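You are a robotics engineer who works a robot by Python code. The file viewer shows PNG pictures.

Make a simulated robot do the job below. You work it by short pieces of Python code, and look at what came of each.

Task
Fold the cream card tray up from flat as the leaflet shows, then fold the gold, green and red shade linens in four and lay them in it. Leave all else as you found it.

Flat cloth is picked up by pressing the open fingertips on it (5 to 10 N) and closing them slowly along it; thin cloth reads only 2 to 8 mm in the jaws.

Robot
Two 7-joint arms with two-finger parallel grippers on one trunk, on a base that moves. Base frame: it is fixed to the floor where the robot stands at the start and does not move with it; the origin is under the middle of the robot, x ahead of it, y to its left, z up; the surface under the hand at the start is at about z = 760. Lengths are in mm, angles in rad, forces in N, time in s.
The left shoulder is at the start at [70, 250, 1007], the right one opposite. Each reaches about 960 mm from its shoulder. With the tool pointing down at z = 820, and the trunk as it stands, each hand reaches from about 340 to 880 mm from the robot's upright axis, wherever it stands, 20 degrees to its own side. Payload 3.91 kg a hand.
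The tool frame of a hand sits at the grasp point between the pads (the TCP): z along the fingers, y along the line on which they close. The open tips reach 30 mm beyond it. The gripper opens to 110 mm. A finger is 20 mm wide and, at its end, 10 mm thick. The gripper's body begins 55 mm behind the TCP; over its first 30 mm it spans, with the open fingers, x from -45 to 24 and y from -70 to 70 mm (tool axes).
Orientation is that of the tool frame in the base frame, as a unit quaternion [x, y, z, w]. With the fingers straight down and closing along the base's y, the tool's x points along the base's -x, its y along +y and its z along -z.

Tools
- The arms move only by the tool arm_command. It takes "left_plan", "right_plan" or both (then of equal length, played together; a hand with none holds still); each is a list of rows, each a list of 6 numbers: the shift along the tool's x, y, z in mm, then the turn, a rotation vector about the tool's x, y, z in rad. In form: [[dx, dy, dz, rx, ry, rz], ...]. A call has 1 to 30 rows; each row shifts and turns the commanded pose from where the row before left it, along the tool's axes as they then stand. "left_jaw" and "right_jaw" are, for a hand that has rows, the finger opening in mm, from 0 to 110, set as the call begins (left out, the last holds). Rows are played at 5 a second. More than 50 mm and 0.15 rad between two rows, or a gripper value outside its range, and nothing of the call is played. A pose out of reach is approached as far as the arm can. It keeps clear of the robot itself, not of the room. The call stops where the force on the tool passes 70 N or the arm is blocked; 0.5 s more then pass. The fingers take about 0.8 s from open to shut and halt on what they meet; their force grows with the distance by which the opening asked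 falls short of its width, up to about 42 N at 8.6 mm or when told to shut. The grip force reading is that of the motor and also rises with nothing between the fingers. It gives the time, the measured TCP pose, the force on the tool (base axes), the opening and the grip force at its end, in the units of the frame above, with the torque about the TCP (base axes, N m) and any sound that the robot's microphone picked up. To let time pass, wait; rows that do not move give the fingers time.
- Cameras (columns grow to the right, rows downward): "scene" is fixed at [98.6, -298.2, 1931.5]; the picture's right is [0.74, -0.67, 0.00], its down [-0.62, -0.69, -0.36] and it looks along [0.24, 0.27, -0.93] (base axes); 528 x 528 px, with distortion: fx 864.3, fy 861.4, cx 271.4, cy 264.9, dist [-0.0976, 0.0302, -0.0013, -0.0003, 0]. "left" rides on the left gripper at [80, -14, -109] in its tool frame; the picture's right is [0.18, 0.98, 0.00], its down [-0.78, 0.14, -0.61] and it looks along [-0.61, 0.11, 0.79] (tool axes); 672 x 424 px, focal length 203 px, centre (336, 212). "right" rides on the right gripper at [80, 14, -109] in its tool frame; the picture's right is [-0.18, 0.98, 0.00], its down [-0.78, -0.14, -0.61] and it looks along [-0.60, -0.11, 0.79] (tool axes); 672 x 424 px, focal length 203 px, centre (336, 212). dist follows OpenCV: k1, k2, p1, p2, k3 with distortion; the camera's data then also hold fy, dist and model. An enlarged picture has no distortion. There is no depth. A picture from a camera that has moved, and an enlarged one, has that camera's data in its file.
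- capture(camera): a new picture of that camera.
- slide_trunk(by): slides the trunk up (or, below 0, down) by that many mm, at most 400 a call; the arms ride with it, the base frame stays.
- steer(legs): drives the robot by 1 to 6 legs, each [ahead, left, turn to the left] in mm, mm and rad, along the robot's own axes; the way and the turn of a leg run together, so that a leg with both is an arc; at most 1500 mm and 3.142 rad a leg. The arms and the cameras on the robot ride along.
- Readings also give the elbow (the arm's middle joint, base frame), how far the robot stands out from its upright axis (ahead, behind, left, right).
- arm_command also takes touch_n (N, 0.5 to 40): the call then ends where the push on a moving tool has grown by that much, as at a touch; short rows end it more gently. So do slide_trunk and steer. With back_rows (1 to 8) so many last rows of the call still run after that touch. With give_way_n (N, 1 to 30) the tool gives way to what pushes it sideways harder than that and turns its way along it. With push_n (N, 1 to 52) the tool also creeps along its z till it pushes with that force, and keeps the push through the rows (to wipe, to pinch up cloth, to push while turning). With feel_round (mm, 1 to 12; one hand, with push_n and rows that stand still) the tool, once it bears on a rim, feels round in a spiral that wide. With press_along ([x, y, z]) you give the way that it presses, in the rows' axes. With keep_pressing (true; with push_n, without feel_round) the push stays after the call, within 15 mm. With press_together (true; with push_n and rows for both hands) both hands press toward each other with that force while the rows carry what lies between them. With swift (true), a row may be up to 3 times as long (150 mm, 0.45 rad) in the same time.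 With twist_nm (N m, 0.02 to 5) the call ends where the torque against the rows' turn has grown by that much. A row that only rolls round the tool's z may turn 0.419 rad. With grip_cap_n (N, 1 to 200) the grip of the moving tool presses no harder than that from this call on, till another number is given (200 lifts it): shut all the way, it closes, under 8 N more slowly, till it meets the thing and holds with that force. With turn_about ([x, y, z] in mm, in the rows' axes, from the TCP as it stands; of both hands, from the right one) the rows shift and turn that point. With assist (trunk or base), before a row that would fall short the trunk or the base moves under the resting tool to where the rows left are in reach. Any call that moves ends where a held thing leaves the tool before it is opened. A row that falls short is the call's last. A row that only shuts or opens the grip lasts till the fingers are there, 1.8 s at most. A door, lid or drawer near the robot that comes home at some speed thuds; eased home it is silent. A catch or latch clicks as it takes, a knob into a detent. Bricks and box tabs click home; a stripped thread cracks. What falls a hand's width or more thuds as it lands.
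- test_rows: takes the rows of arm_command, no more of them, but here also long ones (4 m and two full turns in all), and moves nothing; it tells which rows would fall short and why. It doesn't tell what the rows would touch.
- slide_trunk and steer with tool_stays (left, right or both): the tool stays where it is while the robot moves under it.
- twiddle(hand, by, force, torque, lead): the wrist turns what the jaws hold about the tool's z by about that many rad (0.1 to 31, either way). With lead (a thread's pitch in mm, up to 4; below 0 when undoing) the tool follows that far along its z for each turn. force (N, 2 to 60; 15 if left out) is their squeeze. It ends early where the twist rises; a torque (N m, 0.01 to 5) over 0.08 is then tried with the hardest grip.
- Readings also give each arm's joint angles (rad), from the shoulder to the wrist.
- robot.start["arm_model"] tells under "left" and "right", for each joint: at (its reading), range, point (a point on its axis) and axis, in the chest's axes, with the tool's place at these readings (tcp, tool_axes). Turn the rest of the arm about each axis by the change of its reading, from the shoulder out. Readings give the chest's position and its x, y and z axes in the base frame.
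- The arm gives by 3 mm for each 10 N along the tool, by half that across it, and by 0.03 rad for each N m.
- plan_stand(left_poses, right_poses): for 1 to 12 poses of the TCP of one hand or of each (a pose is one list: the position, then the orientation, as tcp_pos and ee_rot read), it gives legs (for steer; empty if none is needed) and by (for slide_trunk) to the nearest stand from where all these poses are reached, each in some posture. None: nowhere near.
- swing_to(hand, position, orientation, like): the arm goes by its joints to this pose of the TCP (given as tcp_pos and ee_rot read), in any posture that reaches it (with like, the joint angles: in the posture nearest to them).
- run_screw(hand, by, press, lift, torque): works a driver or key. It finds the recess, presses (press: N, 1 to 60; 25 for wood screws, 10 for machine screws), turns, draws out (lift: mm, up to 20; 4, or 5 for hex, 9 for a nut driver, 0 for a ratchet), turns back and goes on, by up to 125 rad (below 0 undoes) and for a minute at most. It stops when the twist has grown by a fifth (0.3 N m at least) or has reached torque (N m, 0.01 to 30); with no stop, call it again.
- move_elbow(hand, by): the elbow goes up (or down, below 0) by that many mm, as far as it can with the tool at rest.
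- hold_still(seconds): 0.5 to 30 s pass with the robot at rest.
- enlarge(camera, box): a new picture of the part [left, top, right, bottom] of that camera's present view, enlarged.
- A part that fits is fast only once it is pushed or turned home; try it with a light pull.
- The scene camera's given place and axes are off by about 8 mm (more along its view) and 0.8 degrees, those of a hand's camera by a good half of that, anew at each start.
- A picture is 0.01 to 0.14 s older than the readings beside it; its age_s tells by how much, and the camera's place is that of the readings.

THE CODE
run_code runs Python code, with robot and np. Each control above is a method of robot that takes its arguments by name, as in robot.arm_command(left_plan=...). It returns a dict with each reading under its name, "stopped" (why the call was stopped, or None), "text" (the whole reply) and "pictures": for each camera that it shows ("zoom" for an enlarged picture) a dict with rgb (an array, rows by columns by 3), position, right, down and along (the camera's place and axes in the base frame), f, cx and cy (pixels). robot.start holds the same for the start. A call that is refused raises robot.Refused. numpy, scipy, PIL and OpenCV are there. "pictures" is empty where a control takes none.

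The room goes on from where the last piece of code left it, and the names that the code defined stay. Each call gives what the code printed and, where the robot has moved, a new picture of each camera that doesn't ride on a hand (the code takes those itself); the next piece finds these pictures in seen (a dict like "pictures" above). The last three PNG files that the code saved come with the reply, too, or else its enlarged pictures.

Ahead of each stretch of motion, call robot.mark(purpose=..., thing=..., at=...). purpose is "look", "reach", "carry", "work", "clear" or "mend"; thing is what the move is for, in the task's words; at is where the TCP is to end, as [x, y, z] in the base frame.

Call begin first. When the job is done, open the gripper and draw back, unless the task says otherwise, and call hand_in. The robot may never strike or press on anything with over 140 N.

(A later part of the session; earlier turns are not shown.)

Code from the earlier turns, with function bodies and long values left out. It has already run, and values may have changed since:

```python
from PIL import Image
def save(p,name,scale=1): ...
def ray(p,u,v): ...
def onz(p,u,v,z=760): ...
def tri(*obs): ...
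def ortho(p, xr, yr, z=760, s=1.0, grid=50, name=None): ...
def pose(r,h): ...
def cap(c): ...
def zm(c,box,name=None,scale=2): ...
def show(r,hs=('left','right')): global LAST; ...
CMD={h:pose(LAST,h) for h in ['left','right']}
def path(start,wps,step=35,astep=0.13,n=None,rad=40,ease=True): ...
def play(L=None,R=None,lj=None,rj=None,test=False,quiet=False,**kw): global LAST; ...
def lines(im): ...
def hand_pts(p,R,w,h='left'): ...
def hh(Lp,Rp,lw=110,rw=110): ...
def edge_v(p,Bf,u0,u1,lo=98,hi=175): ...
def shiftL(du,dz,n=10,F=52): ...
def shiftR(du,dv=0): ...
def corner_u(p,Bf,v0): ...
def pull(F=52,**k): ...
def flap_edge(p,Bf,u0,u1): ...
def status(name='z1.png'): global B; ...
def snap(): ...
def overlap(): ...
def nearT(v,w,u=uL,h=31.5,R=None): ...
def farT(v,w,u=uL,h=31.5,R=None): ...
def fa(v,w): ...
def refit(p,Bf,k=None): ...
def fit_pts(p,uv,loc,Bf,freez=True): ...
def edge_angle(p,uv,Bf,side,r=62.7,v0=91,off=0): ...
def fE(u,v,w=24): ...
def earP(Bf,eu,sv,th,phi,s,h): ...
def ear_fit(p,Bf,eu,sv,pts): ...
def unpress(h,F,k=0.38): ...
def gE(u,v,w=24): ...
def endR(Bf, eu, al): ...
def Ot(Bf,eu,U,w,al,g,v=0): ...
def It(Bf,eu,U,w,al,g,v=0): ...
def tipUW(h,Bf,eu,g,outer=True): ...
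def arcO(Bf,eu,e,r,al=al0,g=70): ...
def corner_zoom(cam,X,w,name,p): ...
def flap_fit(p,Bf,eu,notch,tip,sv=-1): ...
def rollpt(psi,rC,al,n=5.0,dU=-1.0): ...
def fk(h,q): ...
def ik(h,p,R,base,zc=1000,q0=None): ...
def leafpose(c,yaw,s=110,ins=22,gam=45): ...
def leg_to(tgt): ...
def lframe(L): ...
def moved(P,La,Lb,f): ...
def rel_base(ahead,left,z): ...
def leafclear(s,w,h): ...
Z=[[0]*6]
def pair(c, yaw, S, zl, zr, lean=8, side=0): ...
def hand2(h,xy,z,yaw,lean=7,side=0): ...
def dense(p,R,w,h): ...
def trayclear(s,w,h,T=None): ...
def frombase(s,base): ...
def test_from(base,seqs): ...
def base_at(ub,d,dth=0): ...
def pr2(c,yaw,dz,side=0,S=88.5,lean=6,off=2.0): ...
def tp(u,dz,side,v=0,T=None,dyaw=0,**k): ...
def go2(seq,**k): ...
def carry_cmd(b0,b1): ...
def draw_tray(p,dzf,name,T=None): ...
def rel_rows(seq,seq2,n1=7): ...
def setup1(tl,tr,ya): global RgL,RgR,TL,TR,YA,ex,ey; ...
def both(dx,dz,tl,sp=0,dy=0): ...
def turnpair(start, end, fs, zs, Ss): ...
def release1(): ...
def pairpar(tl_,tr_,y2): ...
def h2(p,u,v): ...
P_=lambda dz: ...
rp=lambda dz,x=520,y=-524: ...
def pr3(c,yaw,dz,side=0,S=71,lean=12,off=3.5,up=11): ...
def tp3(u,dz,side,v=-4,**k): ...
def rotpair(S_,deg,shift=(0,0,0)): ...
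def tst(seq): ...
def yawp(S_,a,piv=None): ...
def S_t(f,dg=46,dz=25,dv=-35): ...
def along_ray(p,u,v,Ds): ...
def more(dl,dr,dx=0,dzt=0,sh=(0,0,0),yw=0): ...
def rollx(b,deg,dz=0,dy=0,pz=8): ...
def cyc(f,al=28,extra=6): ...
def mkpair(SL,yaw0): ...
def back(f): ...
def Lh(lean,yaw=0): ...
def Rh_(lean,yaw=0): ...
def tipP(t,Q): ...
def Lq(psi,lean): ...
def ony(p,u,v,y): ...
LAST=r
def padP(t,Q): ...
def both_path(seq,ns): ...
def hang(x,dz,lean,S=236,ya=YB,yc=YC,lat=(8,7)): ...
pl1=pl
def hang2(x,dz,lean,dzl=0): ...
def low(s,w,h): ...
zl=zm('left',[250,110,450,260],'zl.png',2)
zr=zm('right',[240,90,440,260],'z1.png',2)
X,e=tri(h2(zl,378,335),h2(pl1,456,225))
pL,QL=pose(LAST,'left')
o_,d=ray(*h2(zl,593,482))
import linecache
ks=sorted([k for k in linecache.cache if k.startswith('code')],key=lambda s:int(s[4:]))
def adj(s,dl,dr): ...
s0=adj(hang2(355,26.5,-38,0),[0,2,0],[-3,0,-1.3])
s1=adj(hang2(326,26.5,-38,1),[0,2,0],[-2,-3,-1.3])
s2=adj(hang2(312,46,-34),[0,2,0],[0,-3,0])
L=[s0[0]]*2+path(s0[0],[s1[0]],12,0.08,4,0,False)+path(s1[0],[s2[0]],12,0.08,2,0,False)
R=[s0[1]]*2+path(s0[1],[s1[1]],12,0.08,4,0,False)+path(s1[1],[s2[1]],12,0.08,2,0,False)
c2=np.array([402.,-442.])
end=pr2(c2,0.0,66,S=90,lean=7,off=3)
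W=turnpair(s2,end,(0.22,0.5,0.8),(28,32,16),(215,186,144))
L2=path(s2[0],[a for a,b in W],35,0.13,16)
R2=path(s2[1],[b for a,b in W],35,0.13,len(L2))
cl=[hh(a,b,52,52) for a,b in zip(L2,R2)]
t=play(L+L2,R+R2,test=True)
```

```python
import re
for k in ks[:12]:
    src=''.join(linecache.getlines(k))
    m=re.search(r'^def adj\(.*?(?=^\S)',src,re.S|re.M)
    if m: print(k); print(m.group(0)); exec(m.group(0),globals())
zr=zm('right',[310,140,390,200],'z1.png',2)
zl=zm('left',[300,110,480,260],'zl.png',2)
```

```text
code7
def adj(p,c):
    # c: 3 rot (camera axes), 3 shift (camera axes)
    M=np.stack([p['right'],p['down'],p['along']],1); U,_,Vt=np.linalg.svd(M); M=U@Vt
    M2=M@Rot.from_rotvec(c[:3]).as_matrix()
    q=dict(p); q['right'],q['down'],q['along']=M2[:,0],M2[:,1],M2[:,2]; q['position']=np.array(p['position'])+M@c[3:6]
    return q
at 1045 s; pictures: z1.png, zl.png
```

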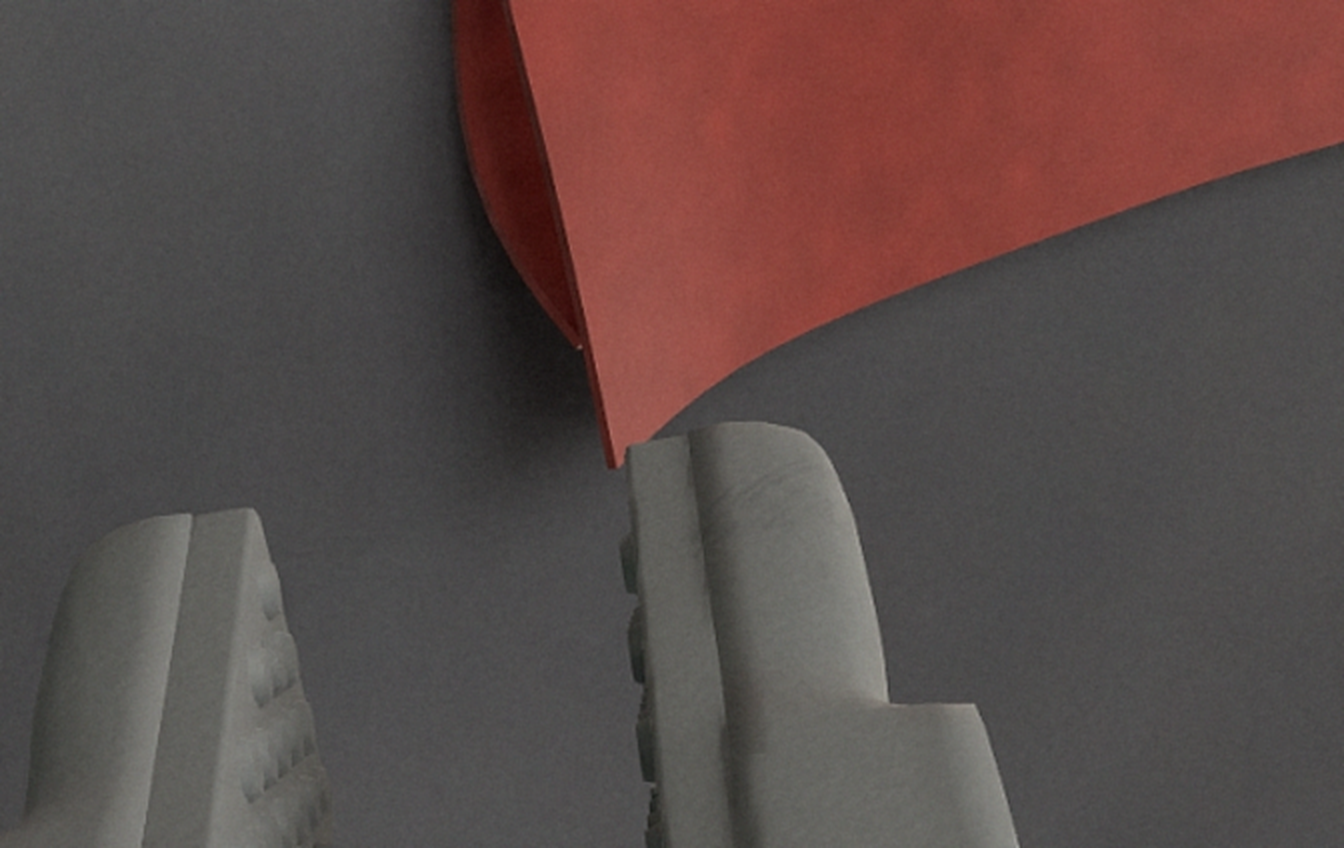

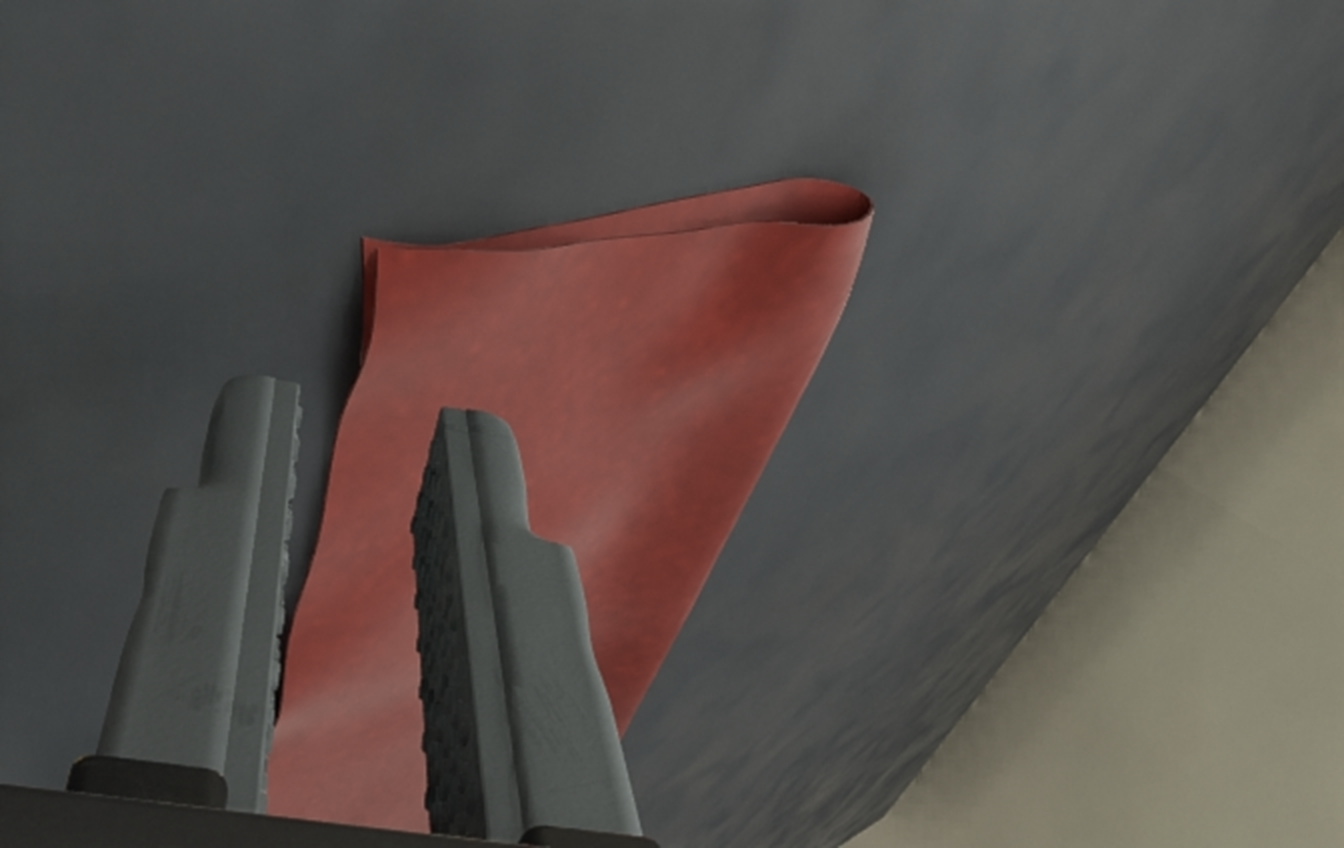

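```python
zrc=zr
print([onz(*h2(zr,u,v),z).round().tolist() for u,v,z in [(613,468,780),(580,346,778)]])
robot.mark(purpose='reach',thing='red linen: its cross middle line',at=end[0][0].tolist())
r=play(L2,R2,lj=52,rj=52)
pl=cap('left');pr=cap('right');save(pl,'l.png',2);save(pr,'r.png',2)
A=ortho(pl,(300,500),(-600,-280),z=763,s=2.5);B_=ortho(pr,(300,500),(-600,-280),z=767.5,s=2.5)
Image.fromarray(np.vstack([A,B_])).save('o.png')
```

```text
[[343.0, -566.0, 780.0], [343.0, -559.0, 778.0]]
t 1049.1 stopped None
  left pos [352.7, -445.5, 858.7] F [-0.1, -0.6, -0.4] T [0.05, -0.03, 0.02] w 51.8 gf 0.0 q [1.859, 0.267, -1.798, 1.744, 1.696, -1.363, 1.407]
  right pos [450.5, -438.9, 863.0] F [-0.3, 0.2, -0.5] T [-0.03, -0.02, 0.01] w 51.8 gf 0.0 q [1.887, 0.202, -1.957, 1.293, -1.08, 1.428, 1.011]
  {"left joints allow a turn about the tool's z of": [2.967, -1.571], "right joints allow a turn about the tool's z of": [2.269, -2.967]}
  err left [-0.64 -0.5   0.62] 0.0057
  err right [-0.16  0.1   0.52] 0.0049
at 1049 s; pictures: scene, l.png, r.png, o.png
```

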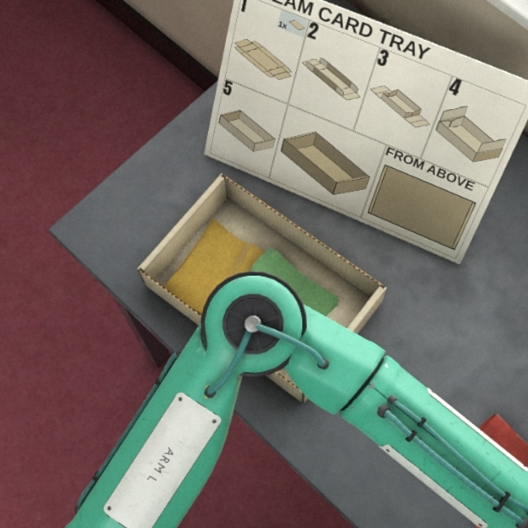

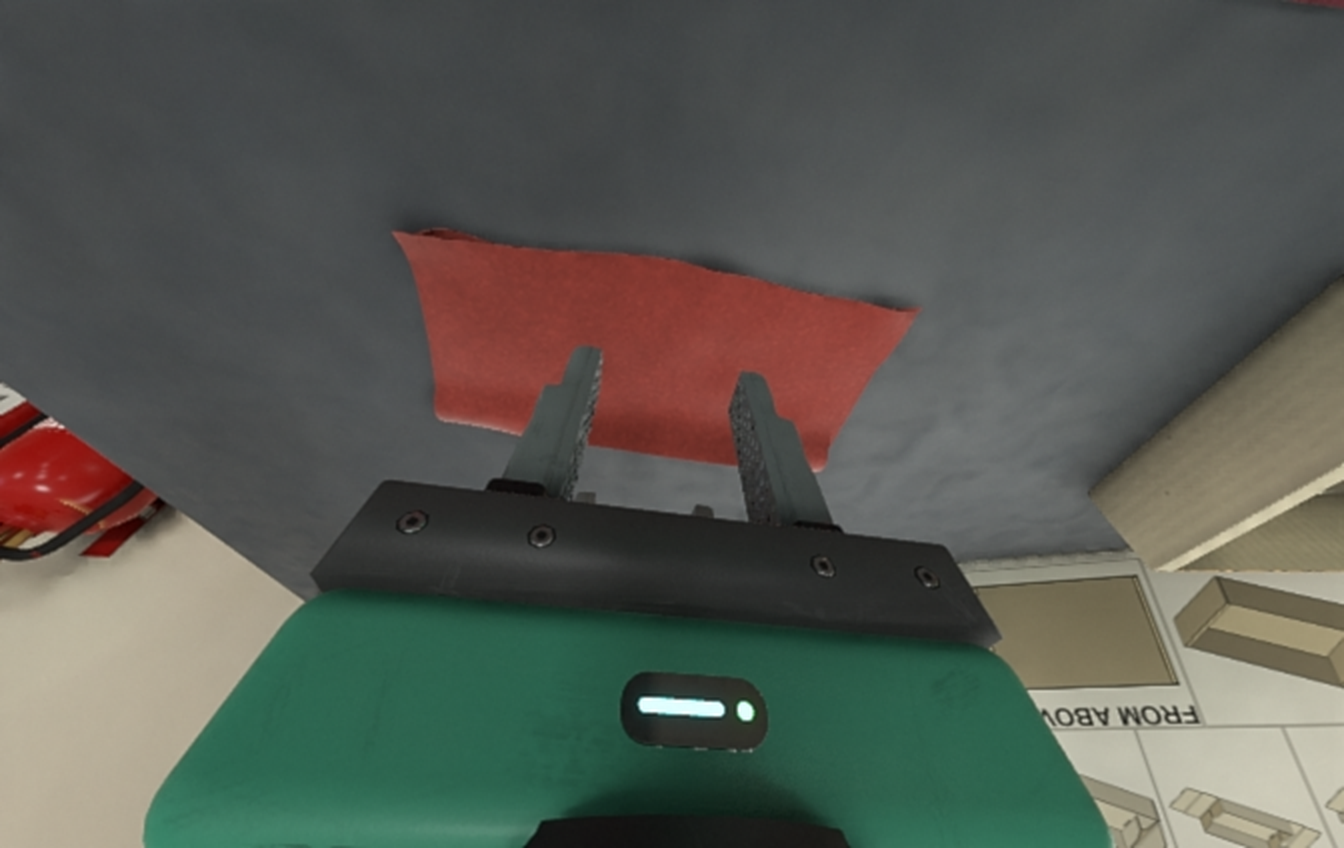

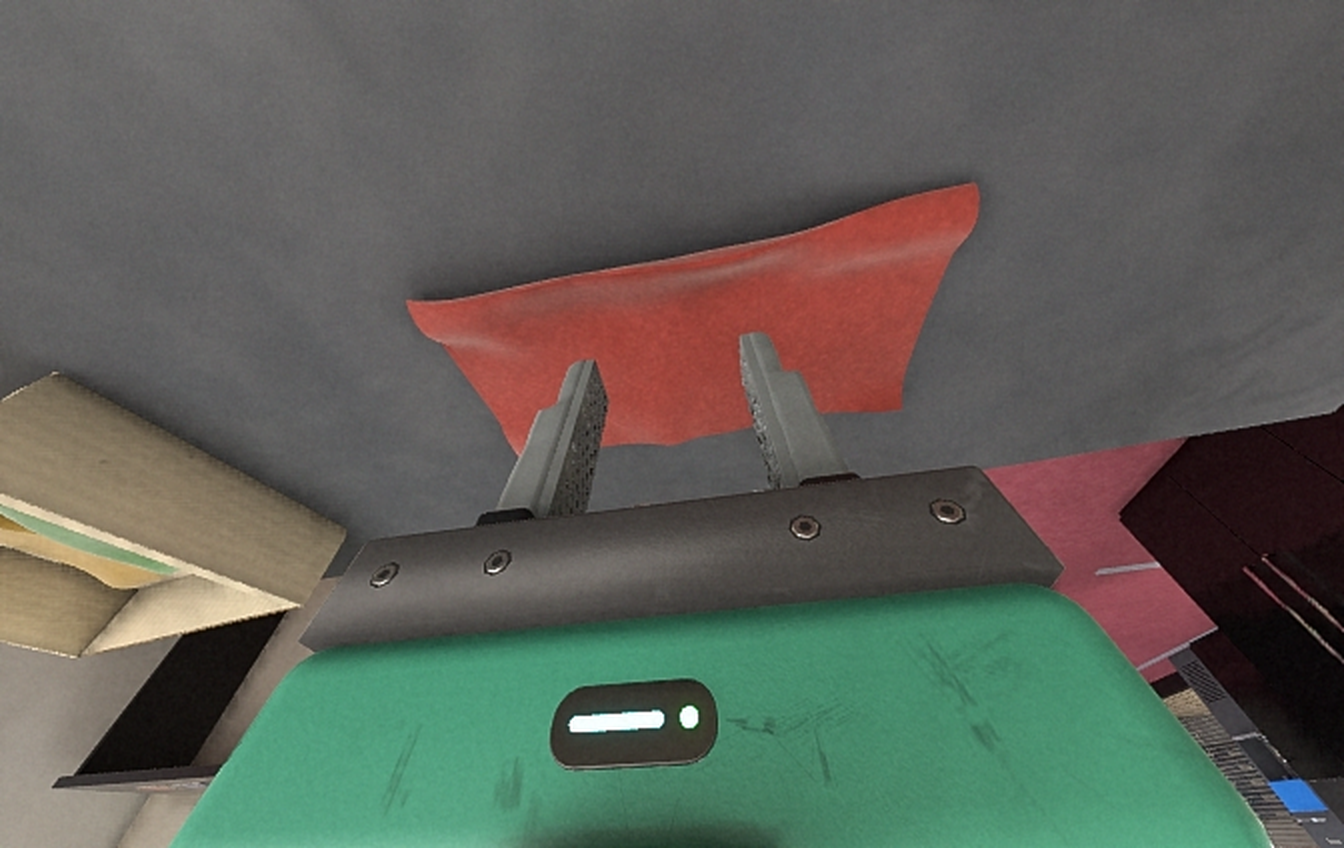

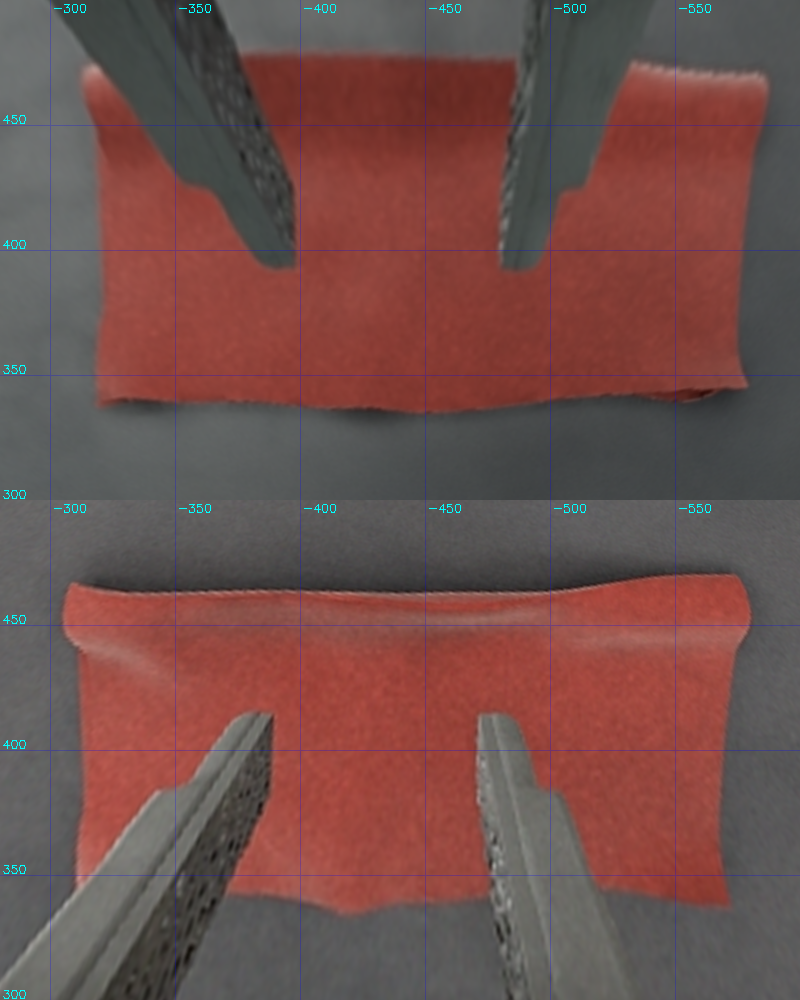

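```python
lp_=lambda dz,x=365: hand2('left',(x,-447.3),762.3+dz,0.0,lean=7)
rp_=lambda dz,x,ln: hand2('right',(x,-441.6),766.7+dz,0.0,lean=ln)
Lw=[lp_(56,358),lp_(36,361),lp_(14,364),lp_(3),lp_(0),lp_(0),lp_(0),lp_(0)]
Rw=[rp_(58,442,8.5),rp_(40,440,10.5),rp_(20,440,11),rp_(8,442,11),rp_(5,444,10),rp_(4.3,447,9),rp_(3.6,452,8),rp_(3.5,457,7)]
cl=[hh(a,b,52,52) for a,b in zip(Lw,Rw)]; print(cl)
t=play(Lw,Rw,test=True)
if min(cl)>=11 and 'every row' in t['text']:
    robot.mark(purpose='reach',thing='red linen: smooth the fold and set the fingertips on its cross middle line',at=Rw[-1][0].tolist())
    r=play(Lw,Rw)
    pl=cap('left');pr=cap('right');save(pl,'l.png',2)
    a=zm('right',[230,110,450,230],'z.png',2)
    A=ortho(pl,(300,500),(-600,-280),z=763,s=2.5);B_=ortho(pr,(300,500),(-600,-280),z=767.5,s=2.5)
    Image.fromarray(np.vstack([A,B_])).save('o.png')
```

```text
[17, 16, 15, 15, 16, 17, 20, 23]
every row is in reach
t 1051.2 stopped None
  left pos [360.7, -447.3, 793.0] F [0.0, -0.9, 0.3] T [0.12, 0.0, 0.03] w 51.8 gf 0.1 q [1.77, 0.246, -1.864, 1.721, 1.599, -1.281, 1.424]
  right pos [461.3, -441.5, 800.4] F [-0.4, 0.3, -0.4] T [-0.04, -0.04, 0.0] w 51.8 gf 0.0 q [1.794, 0.188, -1.99, 1.257, -1.134, 1.358, 0.986]
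  {"left joints allow a turn about the tool's z of": [2.967, -1.571], "right joints allow a turn about the tool's z of": [2.269, -2.967]}
  err left [-0.64  0.    0.92] 0.0034
  err right [0.64 0.1  0.42] 0.0035
at 1051 s; pictures: scene, l.png, z.png, o.png
```

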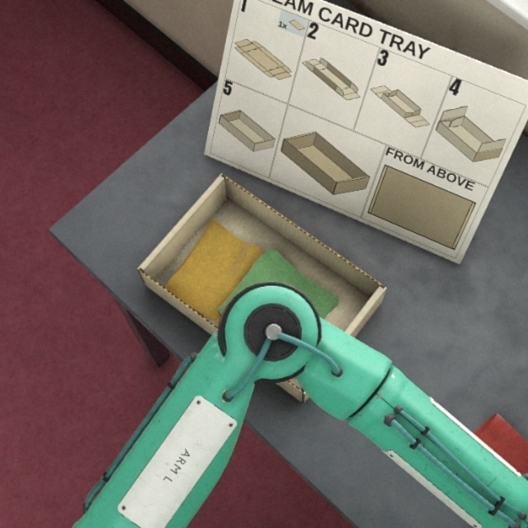

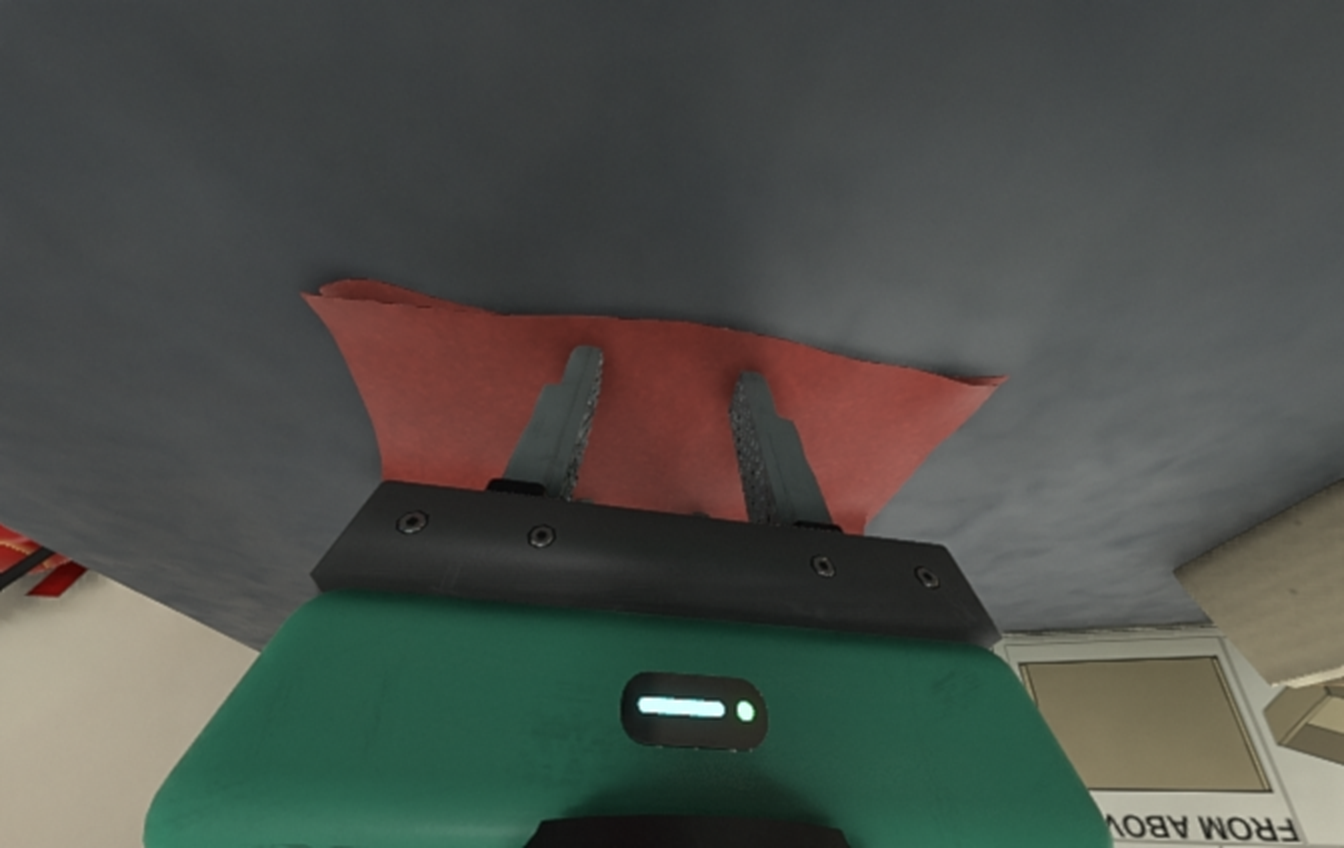

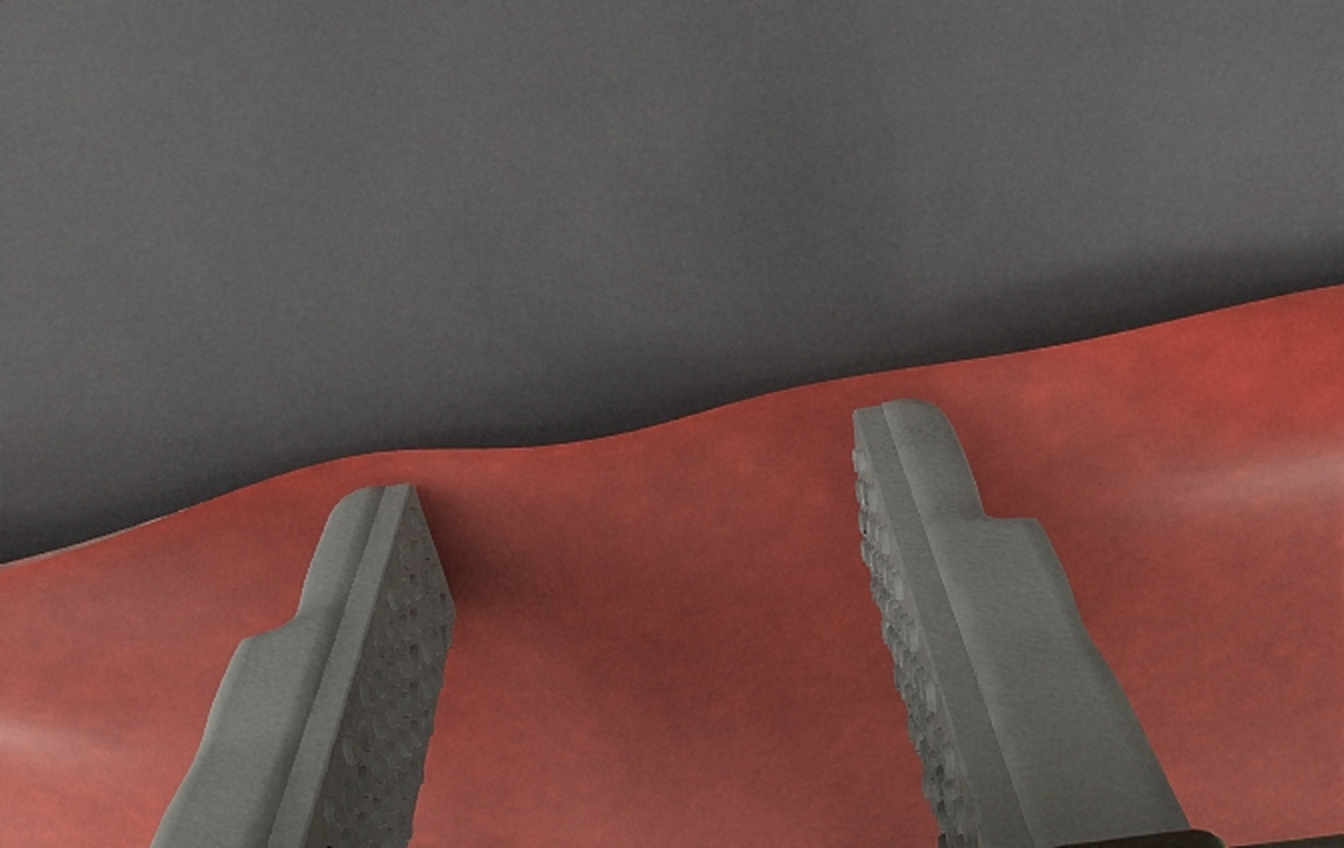

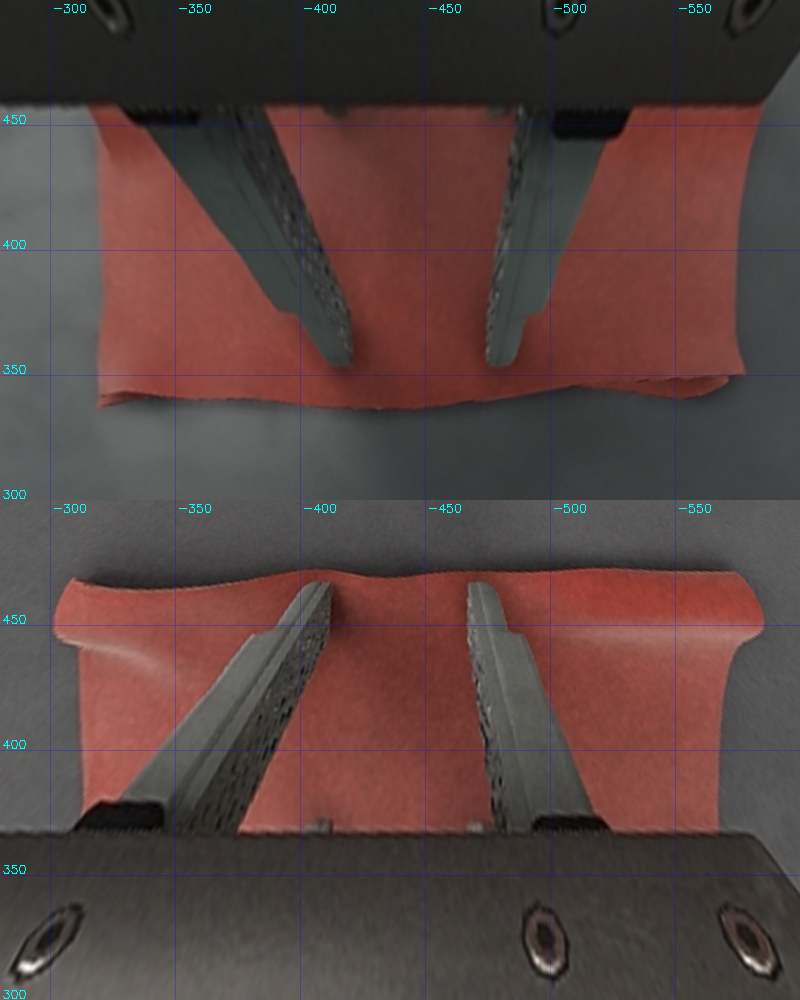

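```python
robot.mark(purpose='work',thing='red linen: pinch the cross middle line for the second fold',at=rp_(0,454,7)[0].tolist())
r=play([CMD['left']],[rp_(2,454,7)],quiet=True)
r=robot.arm_command(left_plan=Z*3,right_plan=Z*3,push_n=9.5); show(r); LAST=r
plA=cap('left')
if min(r['left_ft_force'][2],r['right_ft_force'][2])>6.5:
    r=robot.arm_command(left_plan=Z*4,right_plan=Z*4,push_n=9.5,left_jaw=34,right_jaw=34,grip_cap_n=7.5); show(r); LAST=r
pl=cap('left');pr=cap('right')
a=zm('left',[140,110,520,230],'z.png',2)
A0=ortho(plA,(315,400),(-600,-290),z=763,s=4);A=ortho(pl,(315,400),(-600,-290),z=763,s=4);B_=ortho(pr,(400,490),(-600,-290),z=767.5,s=4)
Image.fromarray(np.vstack([A0,A,B_])).save('o.png')
```

```text
t 1052.5 stopped None
  left pos [361.4, -447.3, 792.4] F [-1.2, 0.2, 10.4] T [0.22, 0.1, 0.03] w 51.8 gf 0.7 q [1.765, 0.243, -1.866, 1.712, 1.597, -1.281, 1.419]
  right pos [457.3, -441.2, 797.1] F [1.1, -0.3, 11.7] T [-0.11, -0.13, 0.01] w 51.8 gf 0.4 q [1.791, 0.19, -1.993, 1.271, -1.145, 1.347, 0.998]
  {'left_mean force': [-0.61, -0.27, 6.69], 'right_mean force': [0.76, 0.01, 5.76], "left joints allow a turn about the tool's z of": [2.967, -1.571], "right joints allow a turn about the tool's z of": [2.269, -2.967]}
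t 1055.3 stopped None
  left pos [361.8, -447.2, 792.4] F [0.4, -1.2, 8.2] T [0.11, 0.07, 0.03] w 34.0 gf 0.1 q [1.765, 0.244, -1.864, 1.714, 1.595, -1.285, 1.421]
  right pos [457.3, -441.7, 797.2] F [0.0, -0.2, 9.8] T [-0.22, -0.11, 0.0] w 34.4 gf 1.1 q [1.791, 0.194, -1.99, 1.272, -1.141, 1.347, 0.998]
  {'left_mean force': [0.45, -1.22, 9.72], 'right_mean force': [-0.42, -0.57, 9.46], "left joints allow a turn about the tool's z of": [2.967, -1.571], "right joints allow a turn about the tool's z of": [2.269, -2.967]}
at 1055 s; pictures: scene, z.png, o.png
```

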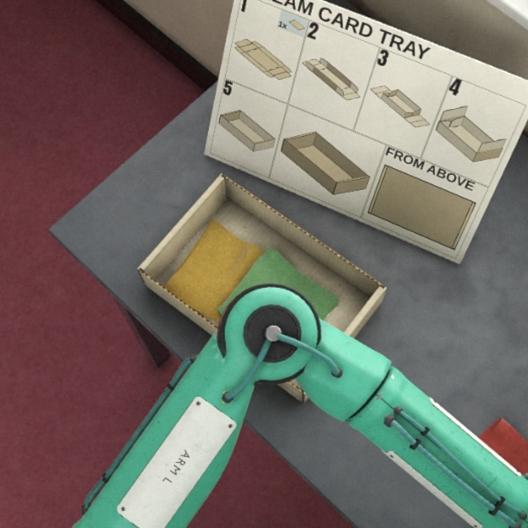

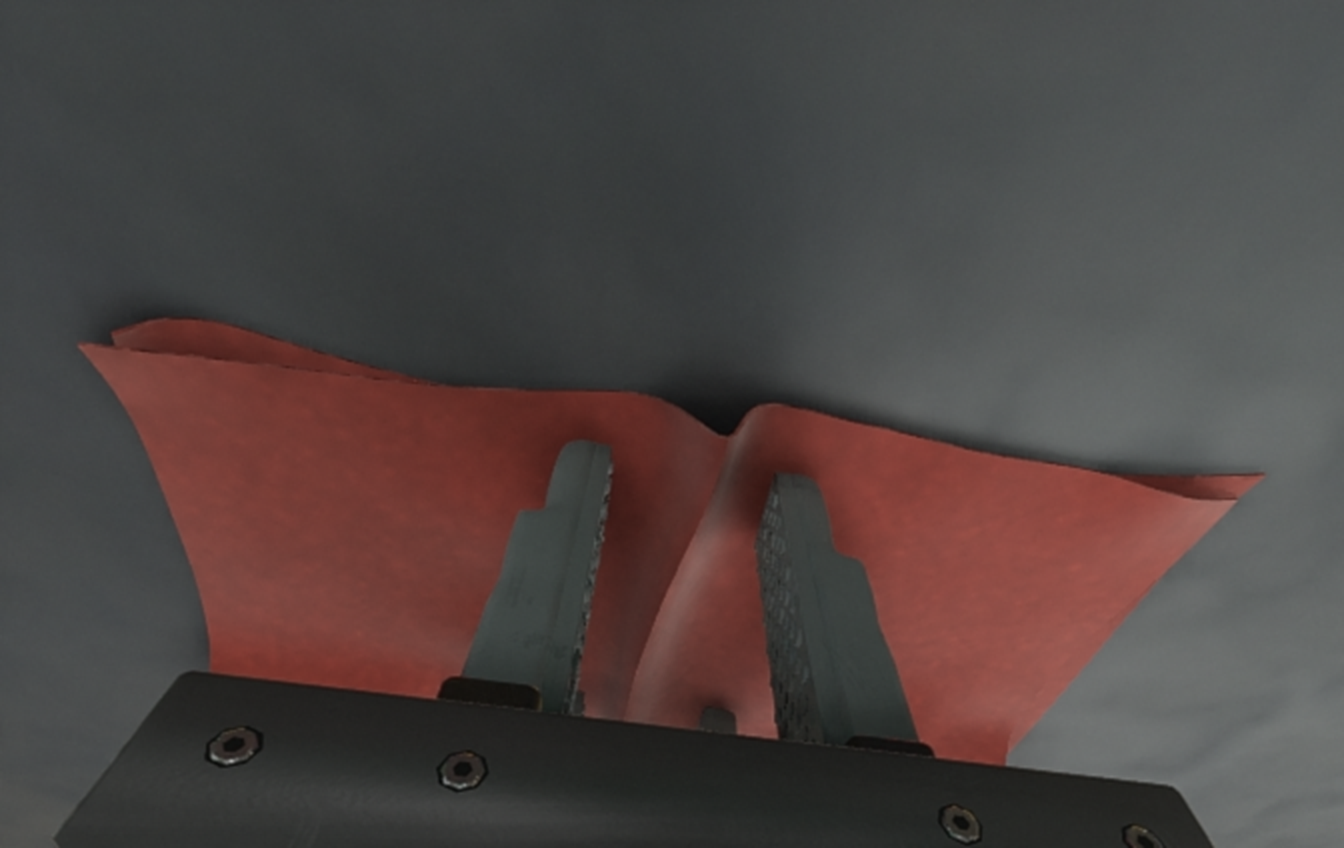

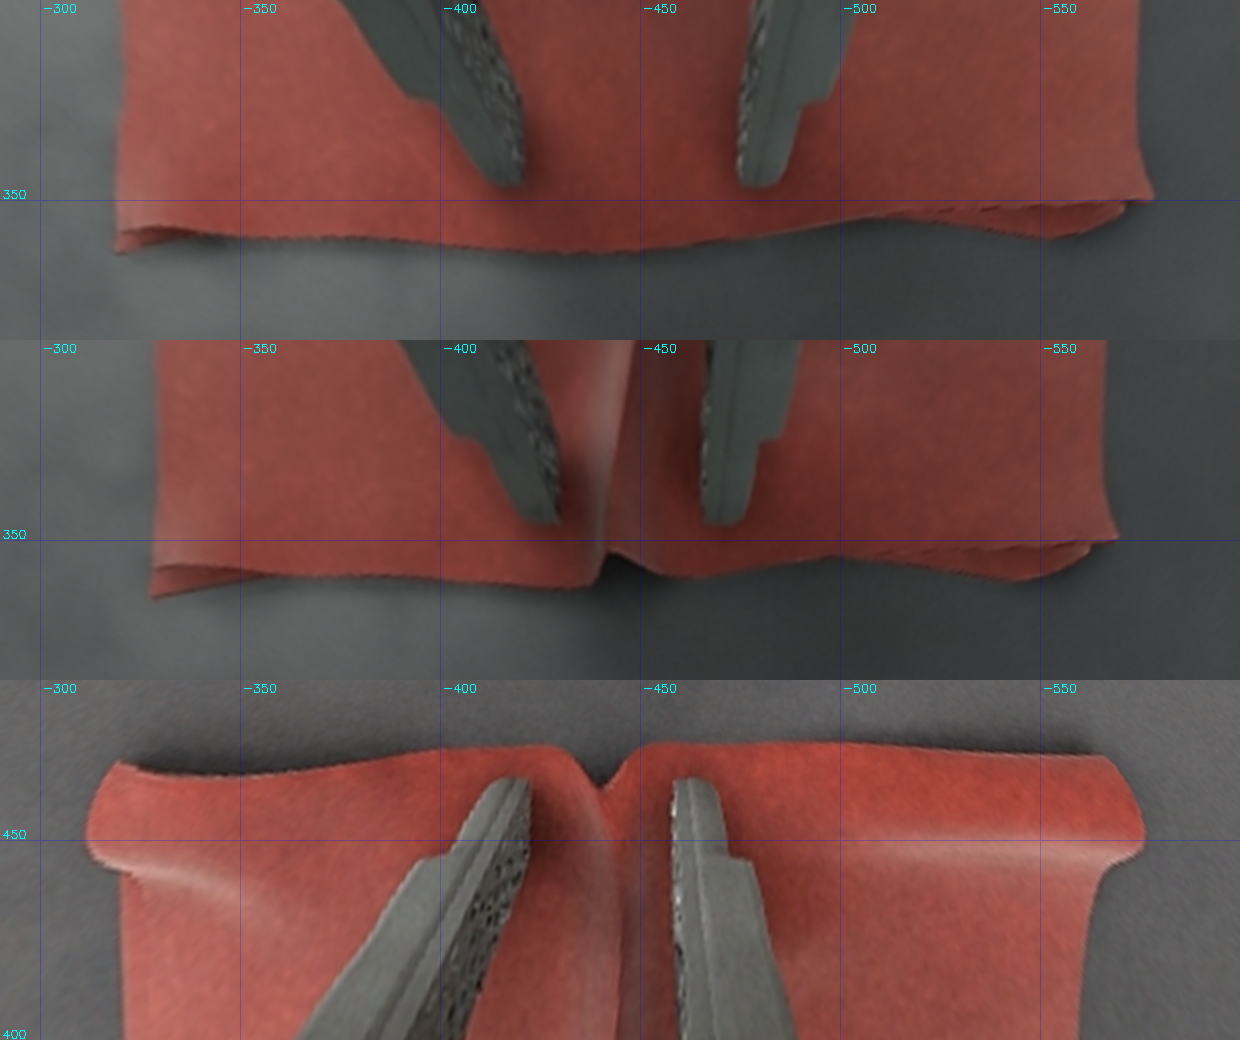

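```python
r=robot.arm_command(left_plan=Z*6,right_plan=Z*6,push_n=9.5,left_jaw=0,right_jaw=0,grip_cap_n=7.5); show(r); LAST=r
pl=cap('left');pr=cap('right')
a=zm('left',[140,110,520,230],'z.png',2); b=zm('right',[250,110,430,230],'z1.png',2)
A=ortho(pl,(315,400),(-600,-290),z=763,s=4);B_=ortho(pr,(400,490),(-600,-290),z=767.5,s=4)
Image.fromarray(np.vstack([A,B_])).save('o.png')
```

```text
t 1058.9 stopped None
  left pos [361.8, -447.2, 792.5] F [0.8, -0.6, 10.1] T [0.1, 0.05, 0.05] w 5.0 gf 8.6 q [1.761, 0.248, -1.861, 1.717, 1.59, -1.279, 1.424]
  right pos [457.0, -441.1, 797.3] F [-0.3, -0.7, 9.4] T [-0.06, 0.01, 0.02] w 2.0 gf 16.0 q [1.791, 0.192, -1.99, 1.274, -1.147, 1.346, 1.0]
  {'left_mean force': [0.71, -0.46, 10.1], 'right_mean force': [-0.51, -0.63, 9.4], "left joints allow a turn about the tool's z of": [2.967, -1.571], "right joints allow a turn about the tool's z of": [2.269, -2.967]}
at 1059 s; pictures: scene, z.png, z1.png, o.png
```

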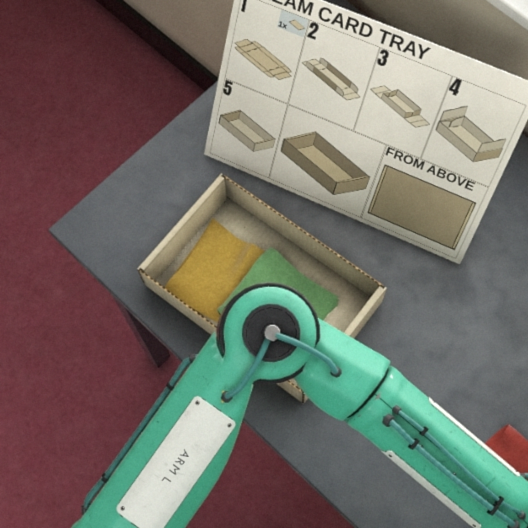

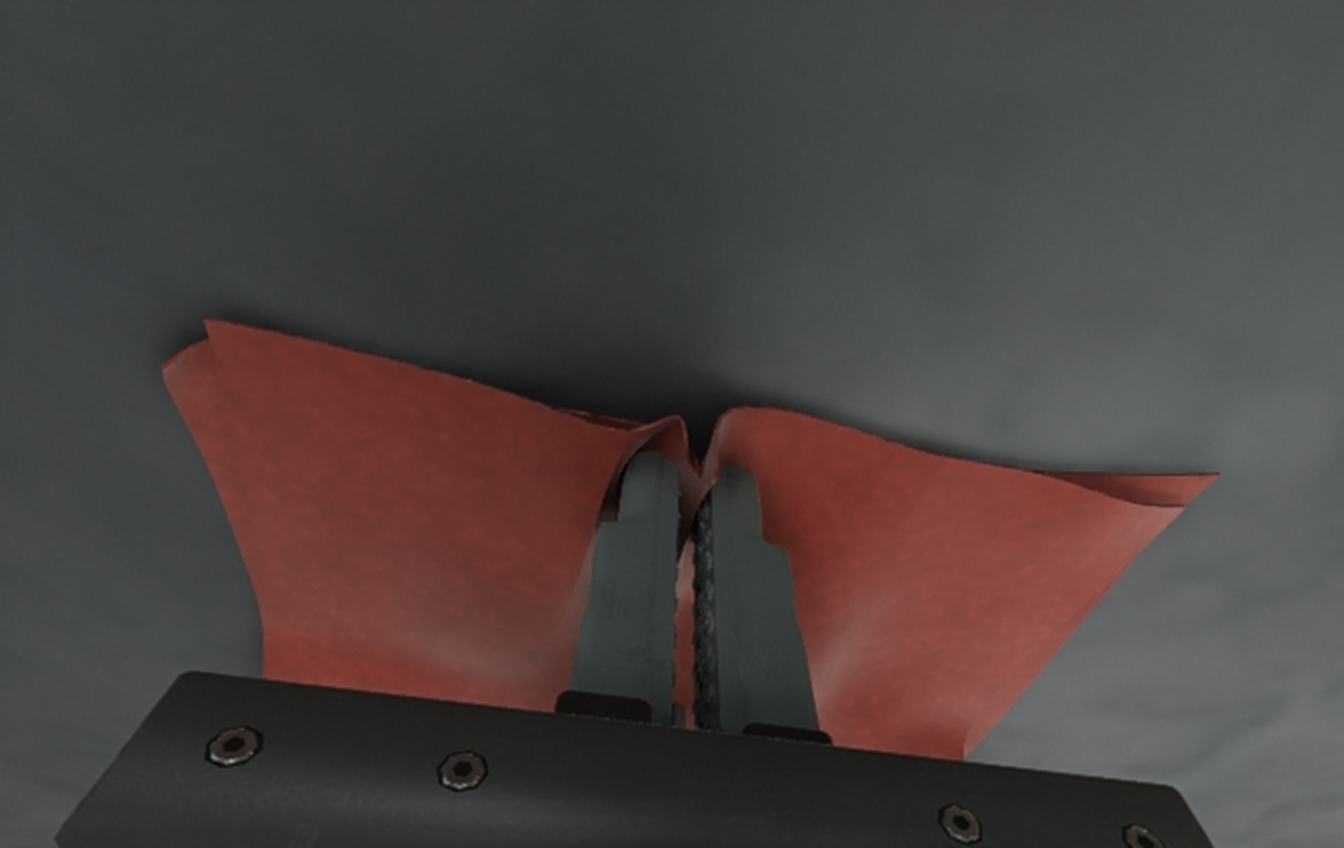

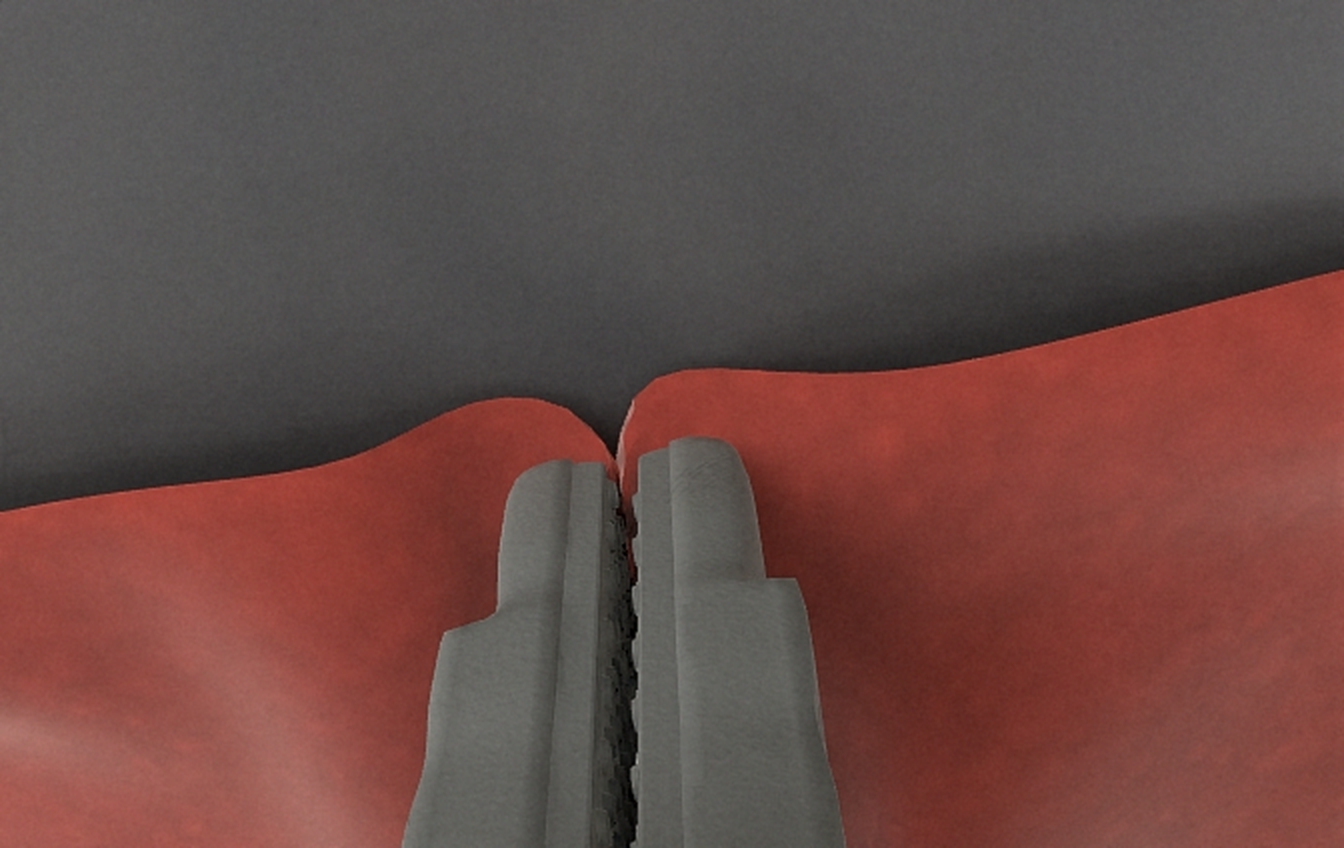

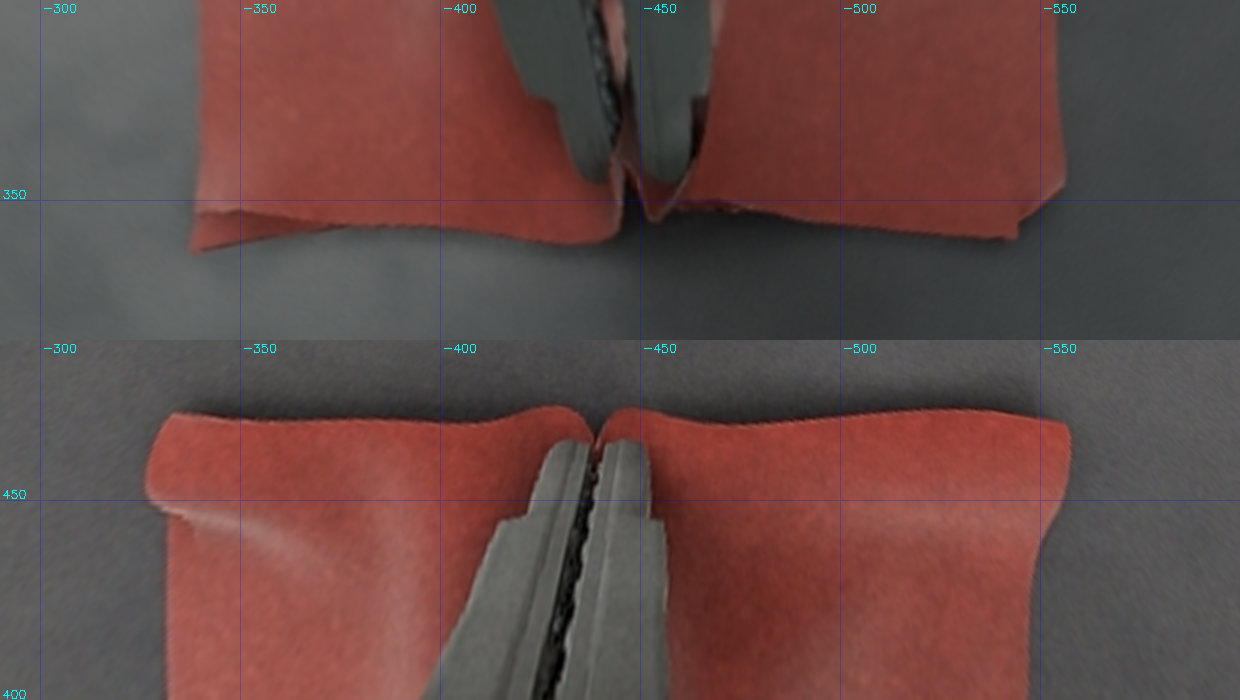

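```python
a=zm('left',[290,160,380,230],'z.png',2)
im=np.clip(a['rgb'].astype(float)*2.2,0,255).astype(np.uint8); Image.fromarray(im).resize((1344,848),Image.LANCZOS).save('z.png')
b=zm('left',[170,125,260,185],'z1.png',1)
pr=cap('right'); save(pr,'r.png',2)
```

```text
at 1059 s; pictures: z.png, z1.png, r.png
```

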